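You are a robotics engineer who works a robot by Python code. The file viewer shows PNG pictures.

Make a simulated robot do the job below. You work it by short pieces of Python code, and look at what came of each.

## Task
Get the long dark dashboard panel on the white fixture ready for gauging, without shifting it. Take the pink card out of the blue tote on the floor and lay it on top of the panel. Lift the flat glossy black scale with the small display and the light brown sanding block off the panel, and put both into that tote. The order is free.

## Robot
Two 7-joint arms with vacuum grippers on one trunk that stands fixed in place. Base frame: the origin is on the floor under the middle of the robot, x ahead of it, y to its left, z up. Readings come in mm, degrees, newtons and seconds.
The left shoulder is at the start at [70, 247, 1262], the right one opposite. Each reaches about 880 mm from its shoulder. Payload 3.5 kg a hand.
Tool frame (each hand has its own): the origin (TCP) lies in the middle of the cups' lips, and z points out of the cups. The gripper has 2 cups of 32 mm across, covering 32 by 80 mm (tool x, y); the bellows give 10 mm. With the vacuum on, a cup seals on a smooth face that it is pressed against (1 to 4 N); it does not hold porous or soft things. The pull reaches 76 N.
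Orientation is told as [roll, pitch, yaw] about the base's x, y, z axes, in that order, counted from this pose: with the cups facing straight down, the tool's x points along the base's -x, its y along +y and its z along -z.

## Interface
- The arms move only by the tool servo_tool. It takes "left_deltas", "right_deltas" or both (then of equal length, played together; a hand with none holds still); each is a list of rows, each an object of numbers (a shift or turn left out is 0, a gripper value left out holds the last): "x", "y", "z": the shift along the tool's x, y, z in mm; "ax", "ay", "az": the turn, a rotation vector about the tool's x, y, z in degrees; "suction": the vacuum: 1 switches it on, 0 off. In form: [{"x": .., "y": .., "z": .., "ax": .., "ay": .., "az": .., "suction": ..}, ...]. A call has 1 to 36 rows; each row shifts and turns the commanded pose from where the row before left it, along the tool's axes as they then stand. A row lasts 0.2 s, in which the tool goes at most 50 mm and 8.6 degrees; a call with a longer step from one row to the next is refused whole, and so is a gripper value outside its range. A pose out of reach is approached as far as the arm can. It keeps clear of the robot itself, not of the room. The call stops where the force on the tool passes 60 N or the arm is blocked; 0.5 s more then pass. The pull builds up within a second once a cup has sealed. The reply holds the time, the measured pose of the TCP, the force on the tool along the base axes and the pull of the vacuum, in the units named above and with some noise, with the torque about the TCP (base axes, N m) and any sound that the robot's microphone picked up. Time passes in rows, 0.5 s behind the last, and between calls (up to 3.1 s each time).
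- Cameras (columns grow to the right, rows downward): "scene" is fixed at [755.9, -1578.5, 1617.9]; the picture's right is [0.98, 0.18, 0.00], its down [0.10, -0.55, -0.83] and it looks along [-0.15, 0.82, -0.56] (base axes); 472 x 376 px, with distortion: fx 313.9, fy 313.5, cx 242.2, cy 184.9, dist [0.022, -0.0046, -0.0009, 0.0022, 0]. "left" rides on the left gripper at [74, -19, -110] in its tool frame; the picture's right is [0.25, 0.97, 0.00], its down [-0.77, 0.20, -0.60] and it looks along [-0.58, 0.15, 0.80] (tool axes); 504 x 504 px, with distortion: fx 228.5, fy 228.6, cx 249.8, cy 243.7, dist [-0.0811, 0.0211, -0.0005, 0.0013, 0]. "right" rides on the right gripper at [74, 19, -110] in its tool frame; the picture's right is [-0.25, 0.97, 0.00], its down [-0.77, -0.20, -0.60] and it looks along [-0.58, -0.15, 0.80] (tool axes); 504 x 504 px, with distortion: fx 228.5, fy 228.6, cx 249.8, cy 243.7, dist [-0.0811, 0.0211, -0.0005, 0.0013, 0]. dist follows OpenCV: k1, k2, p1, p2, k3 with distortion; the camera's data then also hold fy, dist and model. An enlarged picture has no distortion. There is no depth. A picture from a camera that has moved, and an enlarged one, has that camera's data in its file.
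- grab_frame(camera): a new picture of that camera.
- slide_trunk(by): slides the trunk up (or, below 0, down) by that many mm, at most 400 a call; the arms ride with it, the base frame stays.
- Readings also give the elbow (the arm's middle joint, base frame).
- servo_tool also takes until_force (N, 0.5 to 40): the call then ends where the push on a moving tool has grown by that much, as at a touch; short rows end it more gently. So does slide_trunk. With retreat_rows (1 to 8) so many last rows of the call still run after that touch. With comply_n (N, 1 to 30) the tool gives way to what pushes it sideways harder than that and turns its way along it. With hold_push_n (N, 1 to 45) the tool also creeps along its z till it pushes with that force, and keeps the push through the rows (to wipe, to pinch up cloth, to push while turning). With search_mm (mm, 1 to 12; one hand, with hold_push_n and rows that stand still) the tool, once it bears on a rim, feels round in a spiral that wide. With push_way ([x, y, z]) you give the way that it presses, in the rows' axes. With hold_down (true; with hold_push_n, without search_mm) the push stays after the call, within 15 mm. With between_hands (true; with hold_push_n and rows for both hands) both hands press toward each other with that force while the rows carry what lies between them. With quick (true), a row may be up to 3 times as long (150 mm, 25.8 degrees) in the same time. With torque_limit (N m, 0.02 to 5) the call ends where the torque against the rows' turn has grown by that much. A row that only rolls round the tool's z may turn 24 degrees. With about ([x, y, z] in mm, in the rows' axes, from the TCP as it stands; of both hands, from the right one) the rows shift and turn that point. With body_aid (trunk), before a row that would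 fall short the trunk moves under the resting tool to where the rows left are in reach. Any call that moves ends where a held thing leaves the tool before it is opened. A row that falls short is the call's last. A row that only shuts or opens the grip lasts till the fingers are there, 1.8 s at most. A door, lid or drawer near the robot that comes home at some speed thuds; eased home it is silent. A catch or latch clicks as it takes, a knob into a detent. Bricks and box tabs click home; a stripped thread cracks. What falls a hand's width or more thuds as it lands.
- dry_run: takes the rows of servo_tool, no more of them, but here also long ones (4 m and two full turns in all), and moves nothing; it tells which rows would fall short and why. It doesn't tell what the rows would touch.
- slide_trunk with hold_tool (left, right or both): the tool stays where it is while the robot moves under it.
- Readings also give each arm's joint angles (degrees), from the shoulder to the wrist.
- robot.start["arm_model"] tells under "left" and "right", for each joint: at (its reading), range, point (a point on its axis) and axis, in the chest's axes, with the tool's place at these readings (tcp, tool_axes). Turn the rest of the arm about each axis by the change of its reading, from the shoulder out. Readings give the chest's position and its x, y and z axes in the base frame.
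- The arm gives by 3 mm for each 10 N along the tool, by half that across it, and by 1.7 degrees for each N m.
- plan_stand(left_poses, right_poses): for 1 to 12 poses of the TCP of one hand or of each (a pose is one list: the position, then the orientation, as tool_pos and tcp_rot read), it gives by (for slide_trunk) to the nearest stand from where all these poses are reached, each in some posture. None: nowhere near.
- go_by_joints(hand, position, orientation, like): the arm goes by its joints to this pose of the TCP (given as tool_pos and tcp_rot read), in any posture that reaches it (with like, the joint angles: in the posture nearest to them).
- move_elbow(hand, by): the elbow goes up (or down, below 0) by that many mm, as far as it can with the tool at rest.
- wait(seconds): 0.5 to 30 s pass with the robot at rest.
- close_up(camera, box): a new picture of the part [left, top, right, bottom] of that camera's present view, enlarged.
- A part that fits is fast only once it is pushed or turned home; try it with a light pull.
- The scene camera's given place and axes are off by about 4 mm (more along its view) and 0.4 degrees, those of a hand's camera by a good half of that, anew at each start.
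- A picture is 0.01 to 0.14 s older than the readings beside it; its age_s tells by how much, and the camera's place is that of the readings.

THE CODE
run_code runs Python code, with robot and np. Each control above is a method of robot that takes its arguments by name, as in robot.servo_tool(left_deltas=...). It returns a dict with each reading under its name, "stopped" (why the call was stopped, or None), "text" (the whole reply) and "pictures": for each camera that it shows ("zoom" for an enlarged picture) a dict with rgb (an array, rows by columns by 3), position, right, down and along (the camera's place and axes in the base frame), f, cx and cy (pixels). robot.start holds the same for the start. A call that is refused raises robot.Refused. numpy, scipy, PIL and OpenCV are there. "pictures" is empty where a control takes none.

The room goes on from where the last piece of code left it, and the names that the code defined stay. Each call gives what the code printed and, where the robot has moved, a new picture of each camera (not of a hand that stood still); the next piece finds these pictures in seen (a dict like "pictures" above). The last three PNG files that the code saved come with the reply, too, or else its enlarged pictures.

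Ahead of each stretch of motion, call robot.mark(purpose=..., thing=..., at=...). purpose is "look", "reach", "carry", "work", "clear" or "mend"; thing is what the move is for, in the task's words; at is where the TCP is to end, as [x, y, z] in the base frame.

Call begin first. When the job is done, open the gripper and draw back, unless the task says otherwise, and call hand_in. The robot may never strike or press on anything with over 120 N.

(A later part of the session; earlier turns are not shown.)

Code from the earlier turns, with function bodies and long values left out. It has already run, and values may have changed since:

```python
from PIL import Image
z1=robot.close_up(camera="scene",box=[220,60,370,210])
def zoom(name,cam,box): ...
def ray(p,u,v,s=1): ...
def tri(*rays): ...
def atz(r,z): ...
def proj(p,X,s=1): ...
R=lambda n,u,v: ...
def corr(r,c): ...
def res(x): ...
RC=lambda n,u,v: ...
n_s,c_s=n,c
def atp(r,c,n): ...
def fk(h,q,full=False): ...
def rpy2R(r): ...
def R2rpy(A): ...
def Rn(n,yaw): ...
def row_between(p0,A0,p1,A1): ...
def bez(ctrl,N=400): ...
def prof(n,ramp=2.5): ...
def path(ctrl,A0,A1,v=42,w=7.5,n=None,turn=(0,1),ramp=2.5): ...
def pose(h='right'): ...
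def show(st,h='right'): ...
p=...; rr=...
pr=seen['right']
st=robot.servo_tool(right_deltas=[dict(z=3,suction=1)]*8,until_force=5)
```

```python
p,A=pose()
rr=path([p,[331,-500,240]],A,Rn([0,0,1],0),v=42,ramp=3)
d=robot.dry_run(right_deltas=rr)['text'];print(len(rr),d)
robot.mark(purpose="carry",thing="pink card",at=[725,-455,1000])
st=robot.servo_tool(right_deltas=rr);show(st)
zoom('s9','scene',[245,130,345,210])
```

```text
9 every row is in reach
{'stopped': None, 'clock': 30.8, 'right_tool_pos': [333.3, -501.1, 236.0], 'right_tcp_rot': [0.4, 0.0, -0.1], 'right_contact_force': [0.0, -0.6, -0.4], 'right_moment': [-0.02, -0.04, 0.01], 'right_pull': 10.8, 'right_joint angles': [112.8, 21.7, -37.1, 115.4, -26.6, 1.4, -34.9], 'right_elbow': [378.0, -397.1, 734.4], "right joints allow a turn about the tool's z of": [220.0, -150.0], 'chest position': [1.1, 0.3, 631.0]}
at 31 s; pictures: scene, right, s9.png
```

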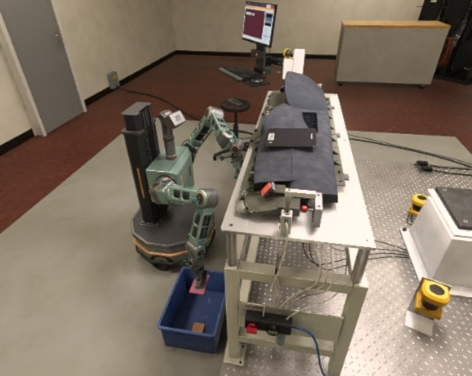

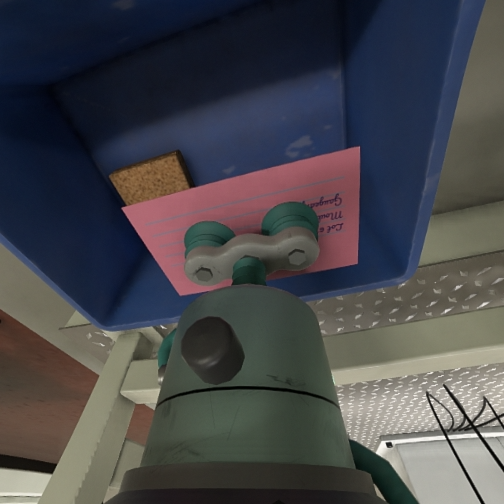

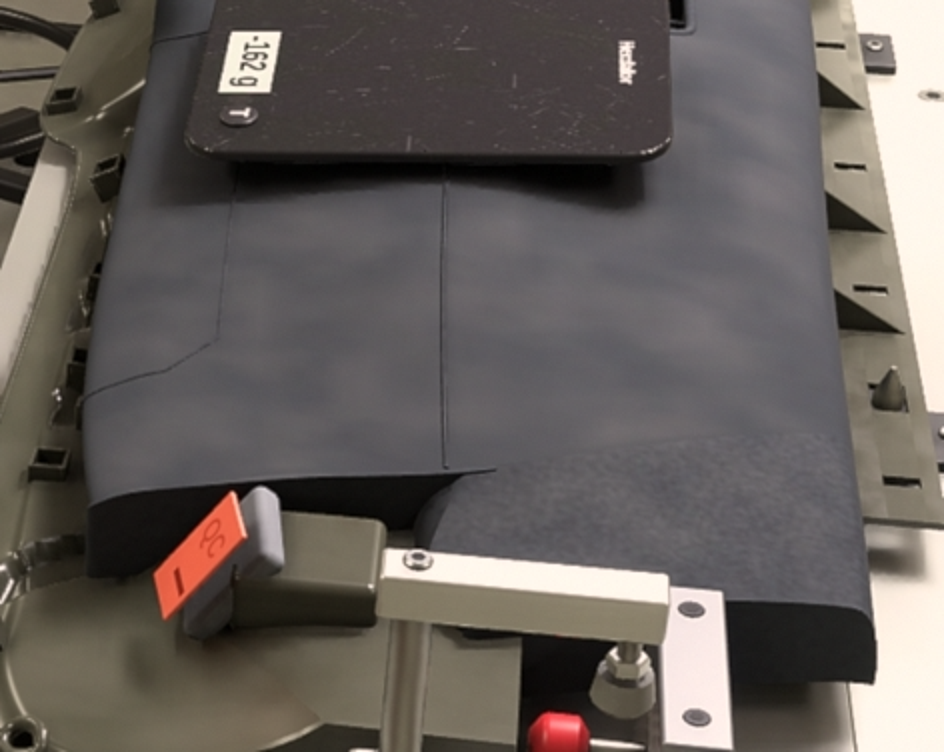

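```python
st=robot.slide_trunk(by=400);print(st['stopped'],st['left_contact_force'],st['right_pull'])
if not st['stopped']:
    st=robot.slide_trunk(by=200);show(st)
if not st['stopped'] and st['right_pull']>6:
    p,A=pose()
    nc=np.array([-0.062,-0.03,1]);nc/=np.linalg.norm(nc);Ac=Rn(nc,0);pc=np.array([728,-455,998.])
    ctrl=[p,[335,-500,1130],[520,-475,1150],pc+nc*130,pc+nc*16]
    print(bez(ctrl,12).round())
    rr=path(ctrl,A,Ac,v=42,ramp=3)
    d=robot.dry_run(right_deltas=rr+[dict(z=24)])['text'];print(len(rr),d)
    if d.startswith('every'):
        robot.mark(purpose="carry",thing="pink card",at=pc.tolist())
        st=robot.servo_tool(right_deltas=rr);show(st)
zoom('s9','scene',[245,115,345,195])
```

```text
None [-0.2, -0.1, -0.1] 11.5
{'stopped': None, 'clock': 39.3, 'right_tool_pos': [333.3, -501.0, 835.5], 'right_tcp_rot': [0.4, 0.0, -0.1], 'right_contact_force': [-0.4, 0.1, 0.0], 'right_moment': [-0.03, 0.02, 0.02], 'right_pull': 11.2, 'right_joint angles': [112.4, 21.4, -37.5, 115.4, -27.3, 1.6, -34.8], 'right_elbow': [382.5, -393.9, 1333.4], 'chest position': [-0.1, -0.8, 1231.6]}
[[ 333. -501.  836.]
 [ 342. -500.  930.]
 [ 367. -496. 1001.]
 [ 403. -492. 1052.]
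 [ 448. -486. 1086.]
 [ 499. -481. 1106.]
 [ 551. -475. 1114.]
 [ 603. -469. 1111.]
 [ 650. -464. 1100.]
 [ 689. -460. 1079.]
 [ 716. -457. 1051.]
 [ 727. -455. 1014.]]
18 every row is in reach
{'stopped': None, 'clock': 43.2, 'right_tool_pos': [725.8, -452.3, 1014.3], 'right_tcp_rot': [1.8, -3.6, -0.1], 'right_contact_force': [0.7, 0.0, -0.8], 'right_moment': [0.01, 0.0, 0.01], 'right_pull': 11.1, 'right_joint angles': [103.1, 18.9, -9.0, 30.5, -20.4, -67.9, -1.1], 'right_elbow': [405.9, -364.8, 1276.0], "right joints allow a turn about the tool's z of": [220.0, -190.0], 'chest position': [-0.3, -0.5, 1231.7]}
at 43 s; pictures: scene, right, left, s9.png
```

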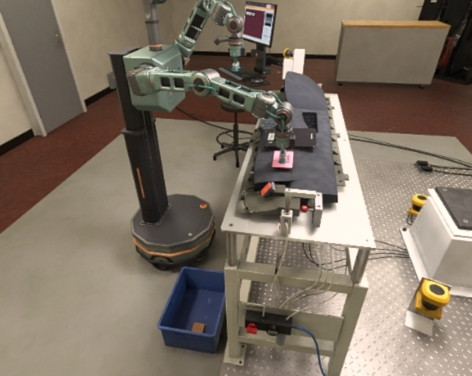

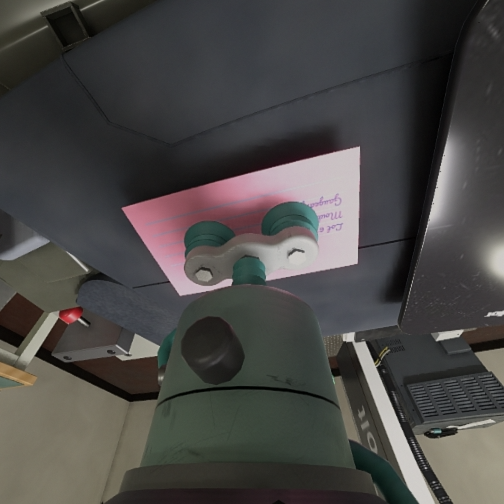

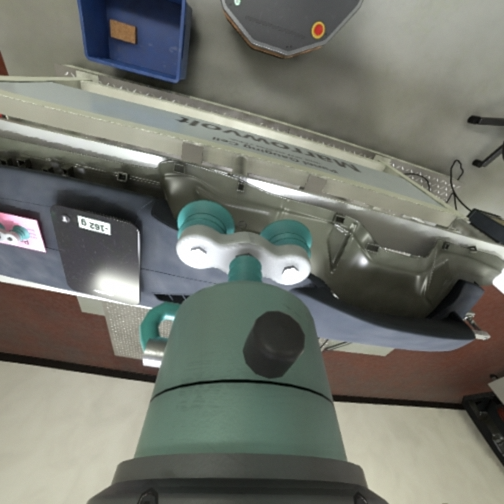

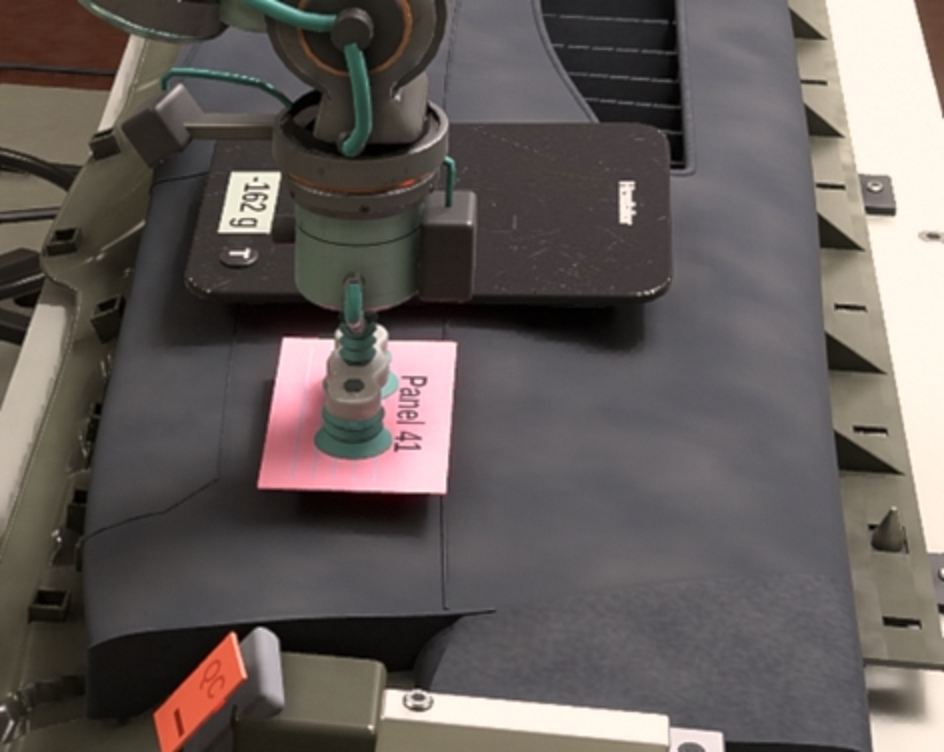

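```python
st=robot.servo_tool(right_deltas=[dict(z=3)]*9,until_force=3);show(st)
zoom('s9','scene',[245,115,345,195])
```

```text
{'stopped': "stopped in row 5 (right hand): the force on the tool changed by as much as was asked; the commanded pose now lies on the row's line, as far along as the tool got", 'clock': 44.7, 'right_tool_pos': [727.1, -453.2, 1006.3], 'right_tcp_rot': [1.8, -3.6, 0.0], 'right_contact_force': [-0.1, -0.5, 0.2], 'right_moment': [0.0, 0.0, 0.01], 'right_pull': 11.3, 'right_joint angles': [101.5, 19.0, -8.1, 28.6, -19.7, -68.3, -1.5], 'right_elbow': [406.3, -367.8, 1267.0], "right joints allow a turn about the tool's z of": [220.0, -180.0], 'chest position': [-0.1, -0.5, 1231.6]}
at 45 s; pictures: scene, right, s9.png
```

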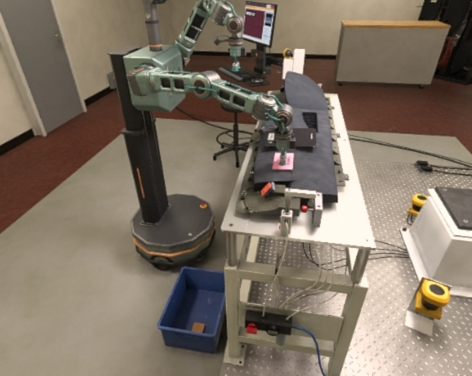

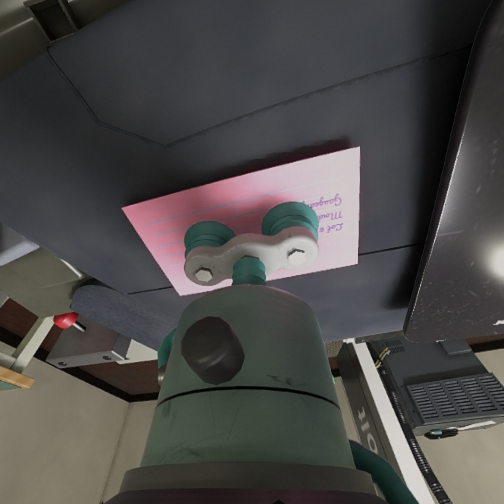

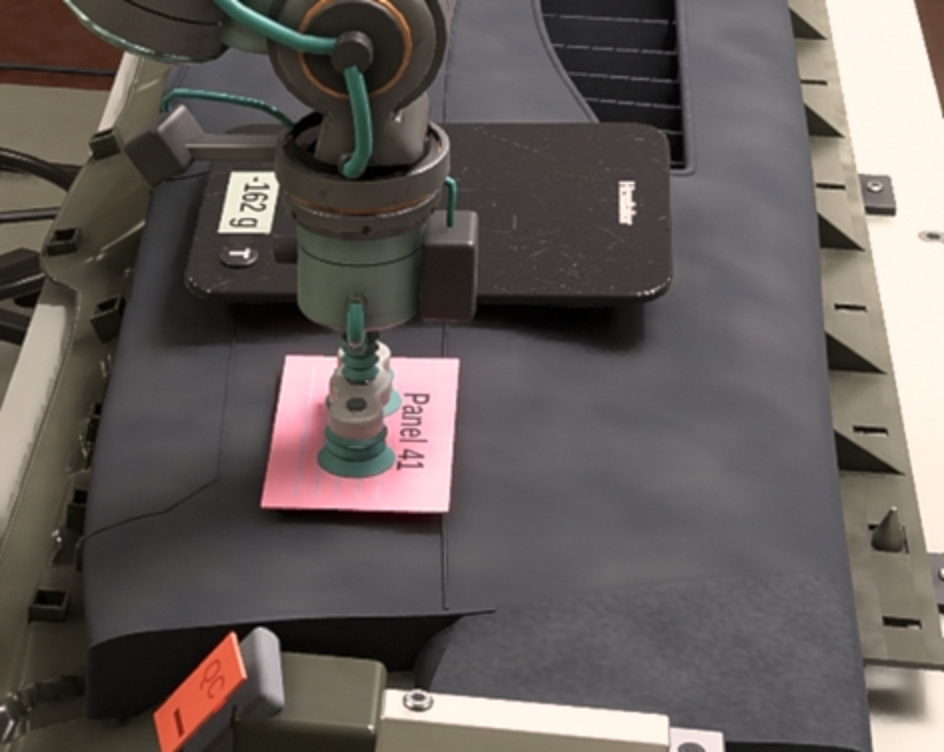

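```python
p,A=pose()
robot.mark(purpose="clear",thing="pink card",at=(p+[0,0,22]).round().tolist())
st=robot.servo_tool(right_deltas=[dict(suction=0),dict(),dict(z=-2),dict(z=-7),dict(z=-13)]);show(st)
if st['right_pull']<3 and not st['stopped']:
    p,A=pose()
    ps=np.array([748,-272,1031.]);As=Rn(n_s,0)
    ctrl=[p,p+[0,15,60],ps+n_s*75,ps+n_s*12];print(bez(ctrl,8).round())
    rr=path(ctrl,A,As,v=40,ramp=2)
    d=robot.dry_run(right_deltas=rr+[dict(z=20)])['text'];print(len(rr),d)
    if d.startswith('every'):
        robot.mark(purpose="reach",thing="flat glossy black scale",at=ps.tolist())
        st=robot.servo_tool(right_deltas=rr);show(st)
zoom('s9','scene',[245,115,345,195])
```

```text
{'stopped': None, 'clock': 46.3, 'right_tool_pos': [726.7, -454.6, 1030.4], 'right_tcp_rot': [1.8, -3.6, 0.0], 'right_contact_force': [-0.3, 0.2, 0.1], 'right_moment': [0.02, -0.03, 0.01], 'right_pull': 0.1, 'right_joint angles': [104.3, 19.0, -8.7, 29.9, -20.0, -69.7, -1.4], 'right_elbow': [405.2, -369.4, 1285.9], "right joints allow a turn about the tool's z of": [220.0, -180.0], 'chest position': [-0.6, -0.4, 1231.6]}
[[ 727. -455. 1030.]
 [ 728. -440. 1053.]
 [ 730. -413. 1070.]
 [ 733. -378. 1080.]
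 [ 737. -341. 1083.]
 [ 741. -308. 1078.]
 [ 745. -283. 1065.]
 [ 747. -273. 1043.]]
8 every row is in reach
{'stopped': None, 'clock': 48.3, 'right_tool_pos': [748.2, -271.8, 1040.2], 'right_tcp_rot': [3.3, -3.9, 0.1], 'right_contact_force': [-0.7, 0.9, 0.9], 'right_moment': [0.01, 0.01, 0.01], 'right_pull': 0.0, 'right_joint angles': [110.3, 3.3, -4.9, 42.4, -15.6, -63.4, 9.4], 'right_elbow': [416.2, -267.8, 1326.5], "right joints allow a turn about the tool's z of": [220.0, -210.0], 'chest position': [-0.3, -0.8, 1231.7]}
at 48 s; pictures: scene, right, s9.png
```

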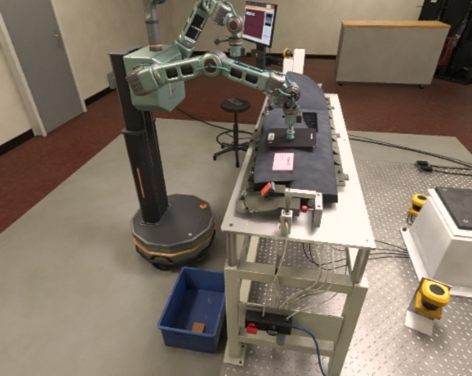

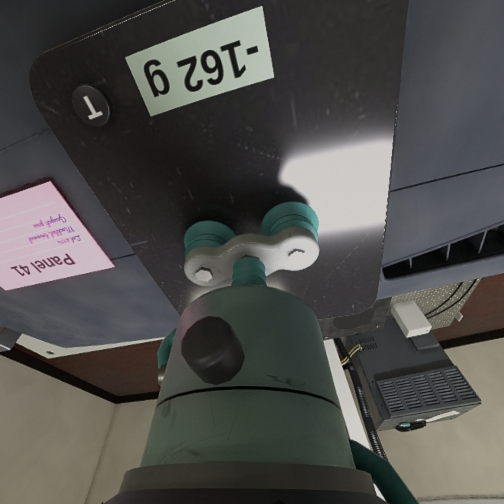

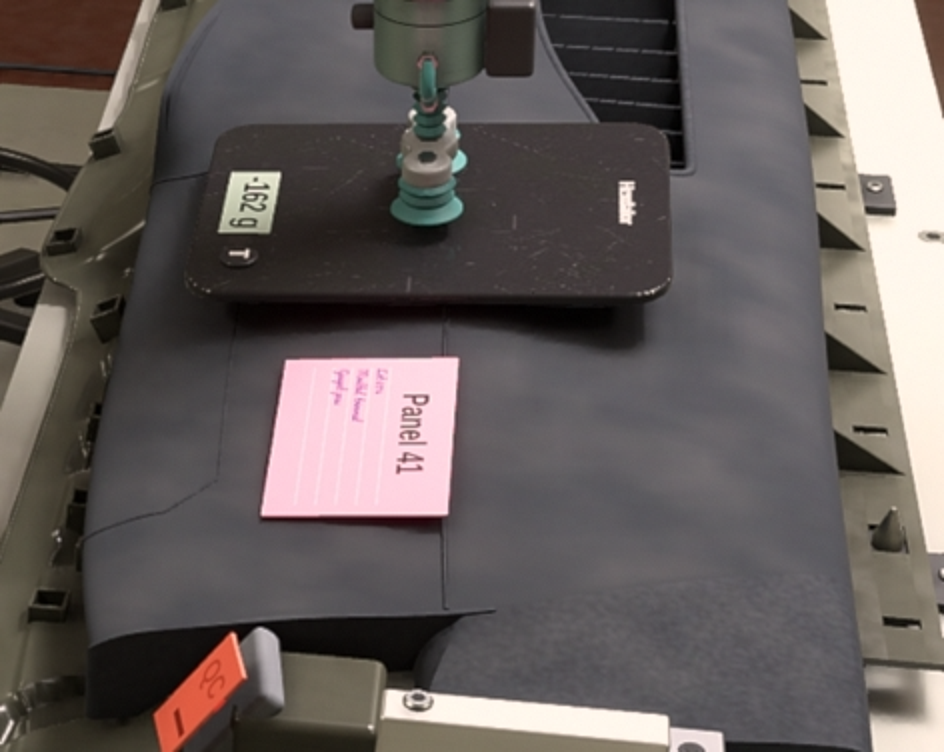

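```python
st=robot.servo_tool(right_deltas=[dict(z=3,suction=1)]*7,until_force=5);show(st)
```

```text
{'stopped': "stopped in row 4 (right hand): the force on the tool changed by as much as was asked; the commanded pose now lies on the row's line, as far along as the tool got", 'clock': 49.5, 'right_tool_pos': [745.5, -272.5, 1029.6], 'right_tcp_rot': [3.7, -3.8, 0.0], 'right_contact_force': [-1.3, -0.1, 0.1], 'right_moment': [0.03, 0.02, -0.06], 'right_pull': 76.0, 'right_joint angles': [109.4, 3.7, -4.6, 42.1, -15.7, -62.9, 9.2], 'right_elbow': [416.2, -272.5, 1320.7], "right joints allow a turn about the tool's z of": [220.0, -210.0], 'chest position': [0.3, -0.6, 1231.6]}
at 50 s; pictures: scene, right
```

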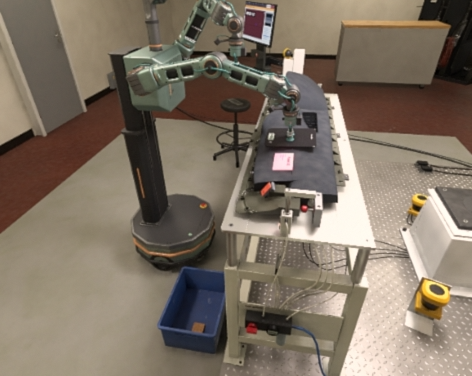

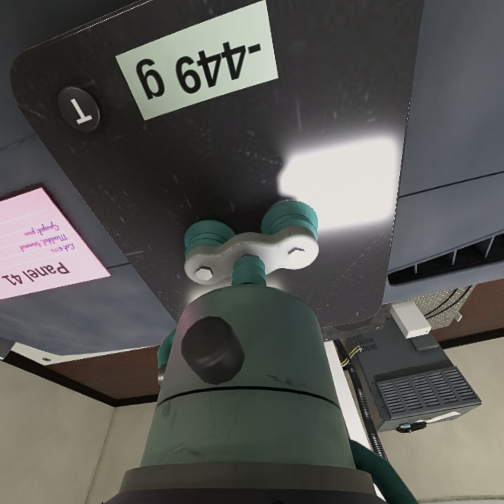

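```python
p,A=pose()
ctrl=[p,p+n_s*130,[480,-380,1160],[310,-479,1180],[328,-479,845]]
print(bez(ctrl,16).round())
rr=path(ctrl,A,Rn([0,0,1],0),v=40,ramp=4,turn=(.08,.8))
d=robot.dry_run(right_deltas=rr)['text'];print(len(rr),d)
if d.startswith('every'):
    robot.mark(purpose="carry",thing="flat glossy black scale",at=[328,-479,30])
    st=robot.servo_tool(right_deltas=rr);print(st['text'])
```

```text
[[ 746. -272. 1030.]
 [ 737. -277. 1061.]
 [ 717. -286. 1086.]
 [ 689. -298. 1106.]
 [ 654. -313. 1121.]
 [ 615. -331. 1132.]
 [ 573. -350. 1138.]
 [ 530. -369. 1139.]
 [ 488. -389. 1134.]
 [ 448. -409. 1123.]
 [ 411. -428. 1104.]
 [ 380. -444. 1077.]
 [ 355. -458. 1039.]
 [ 337. -469.  989.]
 [ 328. -476.  925.]
 [ 328. -479.  845.]]
22 every row is in reach
clock: 54.4
left_tool_pos: [458.7, -31.2, 1253.0]
left_tcp_rot: [0.0, 0.0, 0.0]
left_contact_force: [0.8, -0.2, -0.3]
left_moment: [0.02, -0.03, 0.02]
left_pull: 0.0
left_joint angles: [147.2, -3.6, 61.8, 86.9, 60.4, -58.7, 1.7]
left_elbow: [273.3, 196.1, 1525.9]
right_tool_pos: [329.2, -478.0, 849.0]
right_tcp_rot: [-0.2, -0.3, 0.1]
right_contact_force: [-0.6, 0.1, -4.3]
right_moment: [-0.05, 0.04, -0.01]
right_pull: 75.5
right_joint angles: [118.2, 23.7, -32.1, 120.3, -18.0, 3.4, -36.7]
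right_elbow: [364.9, -406.9, 1361.9]
right joints allow a turn about the tool's z of: [220.0, -140.0]
trunk travel left (down, up): [-728.0, 112.0]
chest position: [0.5, 1.5, 1232.4]
chest axes: [[1.0, 0.0, -0.0003], [0.0, 1.0, 0.0001], [0.0003, -0.0001, 1.0]]
at 54 s; pictures: scene, right
```

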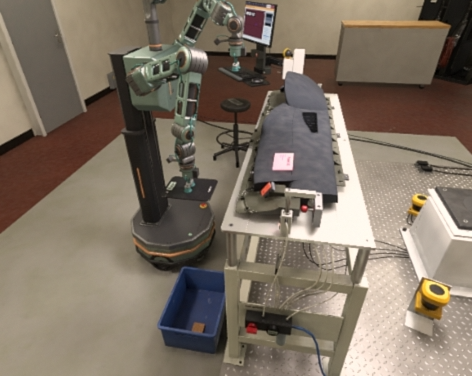

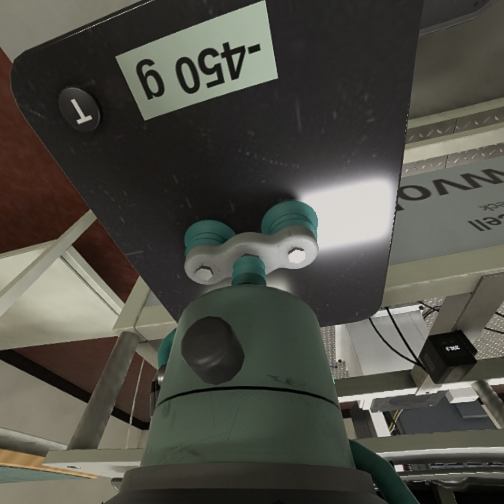

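```python
st=robot.slide_trunk(by=-400);print(st['stopped'],st['left_contact_force'],st['right_pull'])
if not st['stopped']:
    st=robot.slide_trunk(by=-200);show(st)
zoom('s8','scene',[145,255,245,355])
pr=robot.grab_frame(camera='right')['pictures']['right']
p,A=pose()
print([atz(ray(pr,*a),p[2]) for a in [(50,41),(150,3),(14,90),(170,310),(421,10),(384,295),(350,320)]])
```

```text
None [-0.6, 0.6, -0.5] 76.0
{'stopped': None, 'clock': 62.9, 'right_tool_pos': [331.3, -477.3, 248.3], 'right_tcp_rot': [-0.2, -0.3, 0.2], 'right_contact_force': [0.0, -0.3, -4.5], 'right_moment': [0.01, -0.01, 0.0], 'right_pull': 75.5, 'right_joint angles': [118.2, 23.2, -32.6, 120.4, -18.7, 3.3, -36.5], 'right_elbow': [363.3, -402.2, 761.5], 'chest position': [0.8, -0.9, 631.2]}
[array([ 225.7, -528. ,  248.3]), array([ 226.7, -486.7,  248.3]), array([ 234.1, -554.5,  248.3]), array([ 384.9, -556.5,  248.3]), array([ 251.8, -395.7,  248.3]), array([ 408.8, -393.9,  248.3]), array([ 434.9, -418.5,  248.3])]
at 63 s; pictures: scene, right, left, s8.png
```

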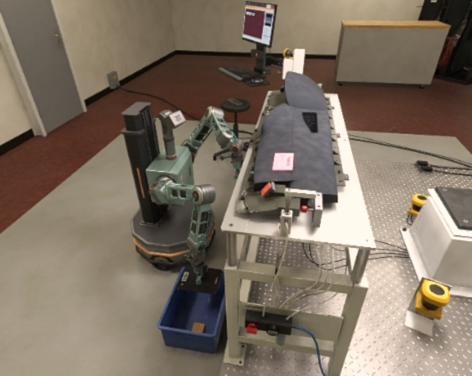

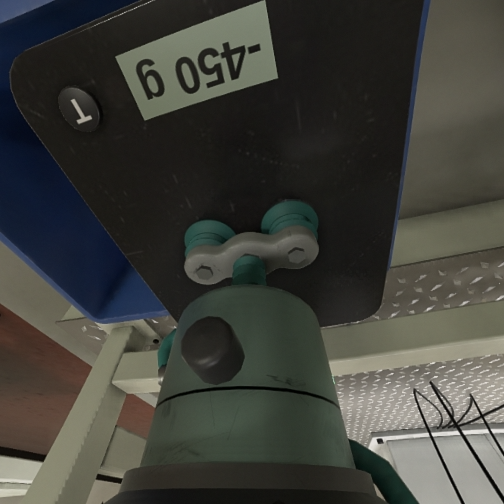

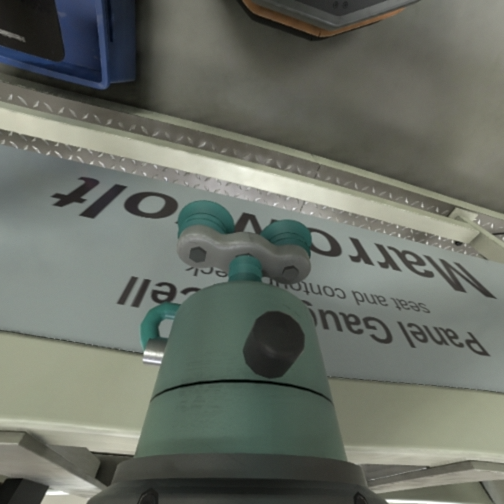

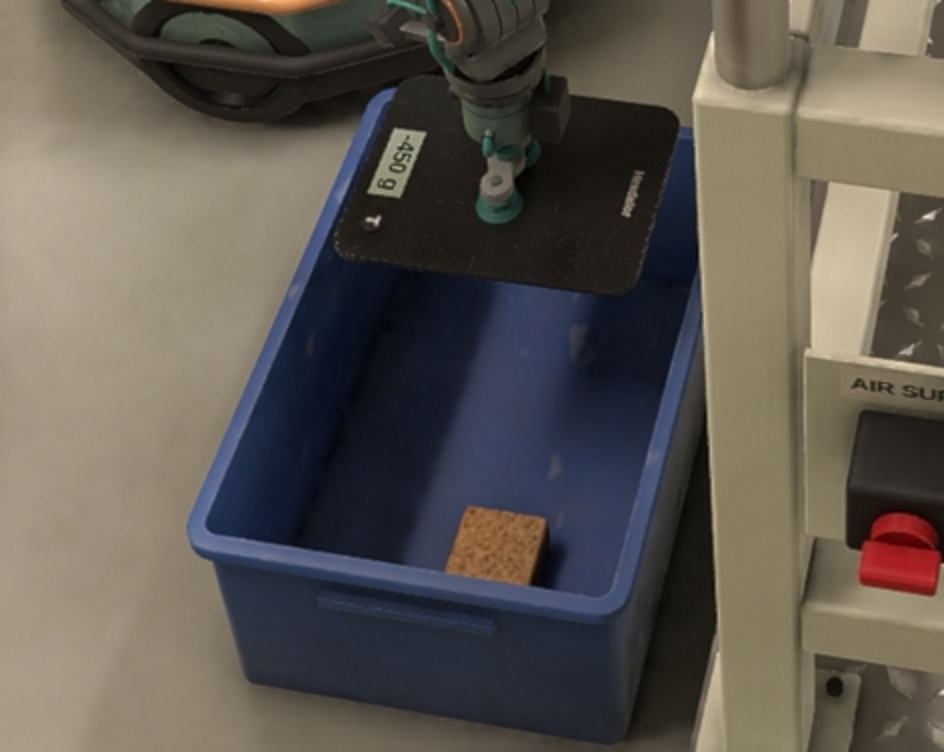

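```python
p,A=pose()
rr=path([p,[329,-480.5,170],[329,-480.5,44]],A,Rn([0,0,1],0),v=36,ramp=3)
d=robot.dry_run(right_deltas=rr+[dict(z=30)])['text'];print(len(rr),d)
robot.mark(purpose="carry",thing="flat glossy black scale",at=[329,-480,28])
st=robot.servo_tool(right_deltas=rr);show(st)
if not st['stopped']:
    st=robot.servo_tool(right_deltas=[dict(z=3)]*11,until_force=6);show(st)
zoom('s8','scene',[145,255,245,355])
```

```text
9 every row is in reach
{'stopped': None, 'clock': 65.1, 'right_tool_pos': [327.8, -480.0, 43.3], 'right_tcp_rot': [-0.1, -0.2, -0.2], 'right_contact_force': [-0.3, -0.4, -5.1], 'right_moment': [0.01, 0.01, 0.02], 'right_pull': 75.0, 'right_joint angles': [81.7, 28.0, -13.0, 90.6, -16.9, 8.0, -28.2], 'right_elbow': [373.0, -418.3, 559.6], "right joints allow a turn about the tool's z of": [240.0, -210.0], 'chest position': [0.8, -0.9, 631.2]}
{'stopped': "stopped in row 9 (right hand): the force on the tool changed by as much as was asked; the commanded pose now lies on the row's line, as far along as the tool got", 'clock': 67.4, 'right_tool_pos': [328.5, -479.7, 22.5], 'right_tcp_rot': [0.0, -0.1, -0.3], 'right_contact_force': [0.4, 0.0, -1.8], 'right_moment': [0.03, 0.01, -0.06], 'right_pull': 75.3, 'right_joint angles': [78.1, 27.8, -11.3, 86.3, -16.8, 7.1, -27.0], 'right_elbow': [371.8, -421.0, 535.7], "right joints allow a turn about the tool's z of": [240.0, -220.0], 'chest position': [0.7, -0.8, 631.1]}
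at 67 s; pictures: scene, right, s8.png
```

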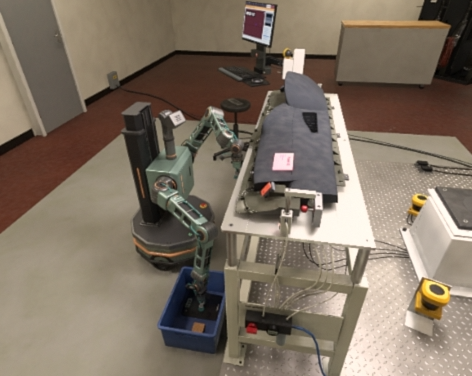

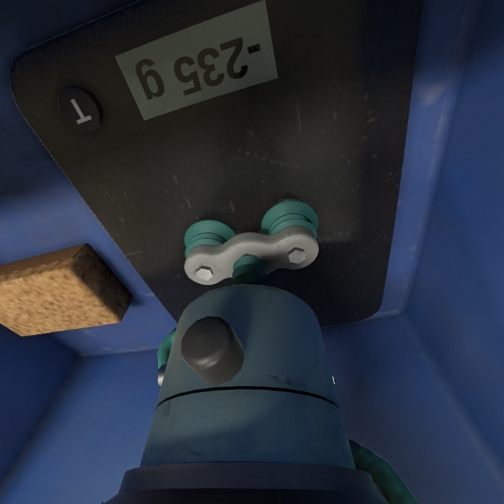

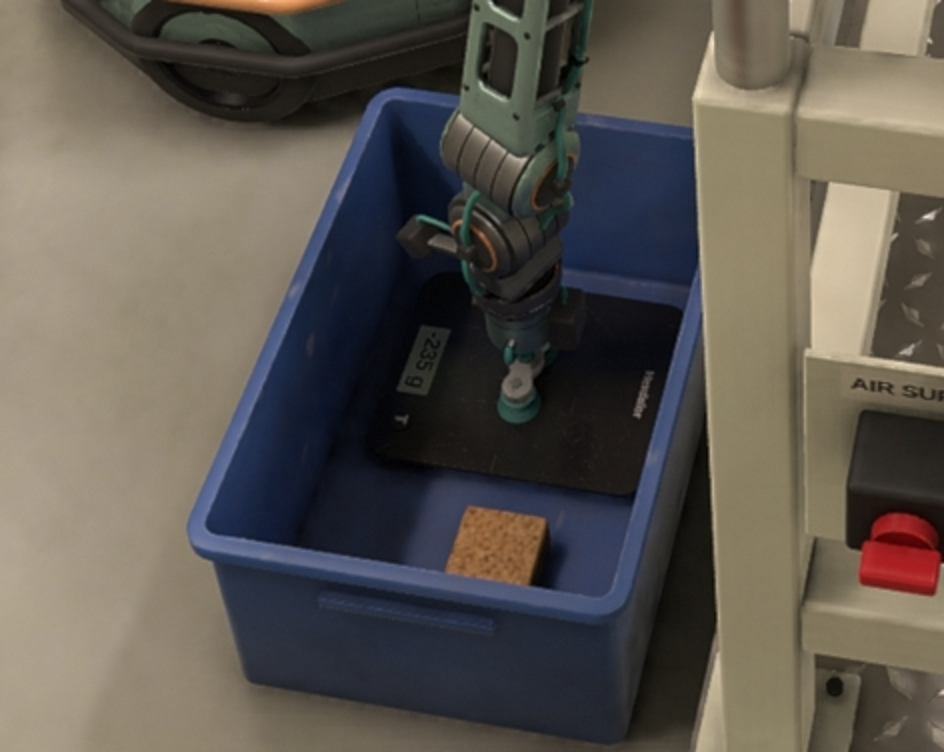

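```python
p,A=pose()
rr=[dict(suction=0),dict(),dict()]+path([p,[330,-490,280]],A,A,v=42,ramp=3)
print(robot.dry_run(right_deltas=rr)['text'])
robot.mark(purpose="clear",thing="flat glossy black scale",at=[330,-490,280])
st=robot.servo_tool(right_deltas=rr);print(st['text'])
zoom('s8','scene',[145,260,245,360])
a=zoom('s10','scene',[220,60,370,210])['rgb'];b=z1['pictures']['zoom']['rgb']
Image.fromarray(np.hstack([b,a,np.clip(np.abs(a.astype(int)-b)*3,0,255).astype('uint8')])).save('cmp.png')
```

```text
every row is in reach
clock: 70.9
left_tool_pos: [457.4, -30.8, 653.1]
left_tcp_rot: [0.0, 0.0, 0.0]
left_contact_force: [0.3, -0.9, 0.4]
left_moment: [0.01, -0.02, 0.02]
left_pull: 0.1
left_joint angles: [147.2, -3.7, 61.9, 86.8, 60.6, -58.7, 1.5]
left_elbow: [275.0, 196.1, 922.1]
right_tool_pos: [330.8, -492.2, 280.7]
right_tcp_rot: [0.0, -0.1, -0.3]
right_contact_force: [0.2, 0.1, -0.6]
right_moment: [0.03, 0.02, 0.0]
right_pull: 0.0
right_joint angles: [123.7, 22.8, -36.8, 121.5, -19.1, -1.1, -38.0]
right_elbow: [352.1, -400.9, 790.0]
right joints allow a turn about the tool's z of: [220.0, -140.0]
trunk travel left (down, up): [-128.0, 712.0]
chest position: [0.7, -0.9, 631.2]
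chest axes: [[1.0, 0.0, -0.0001], [0.0, 1.0, 0.0001], [0.0001, -0.0001, 1.0]]
at 71 s; pictures: scene, right, s8.png, s10.png, cmp.png
```

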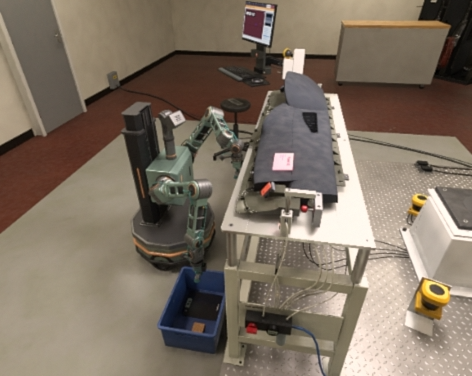

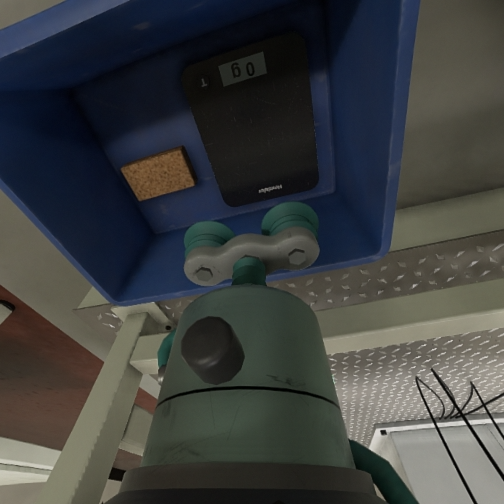

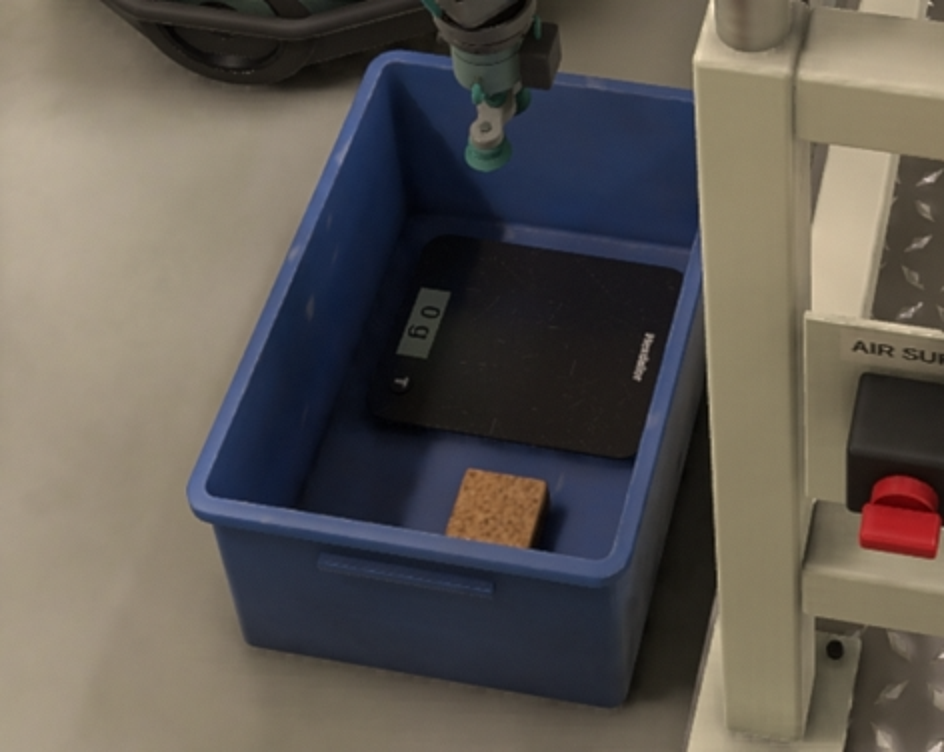

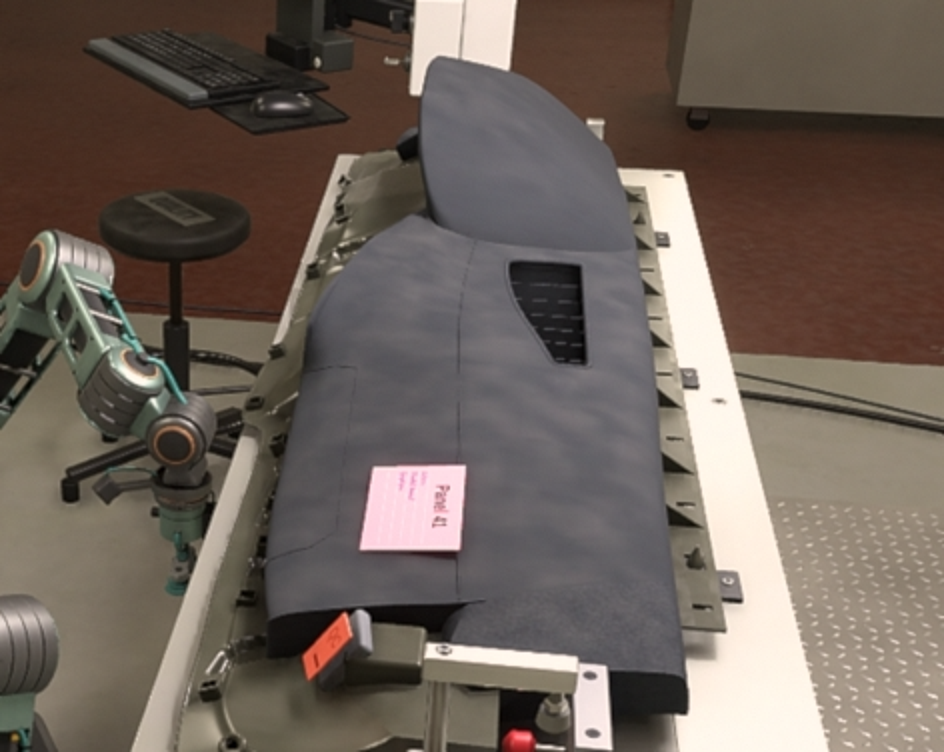

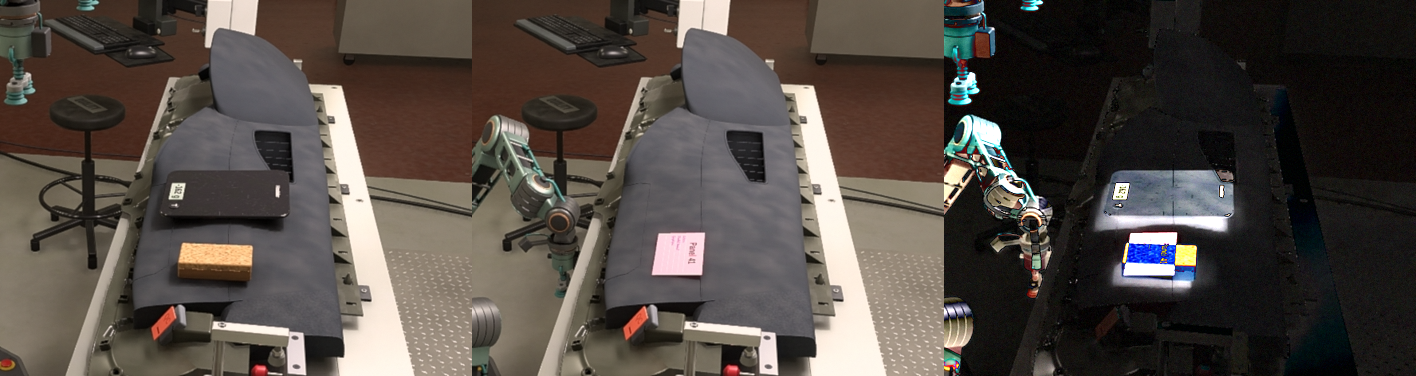

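Request:
hand_in()

```text
Handed in.
```

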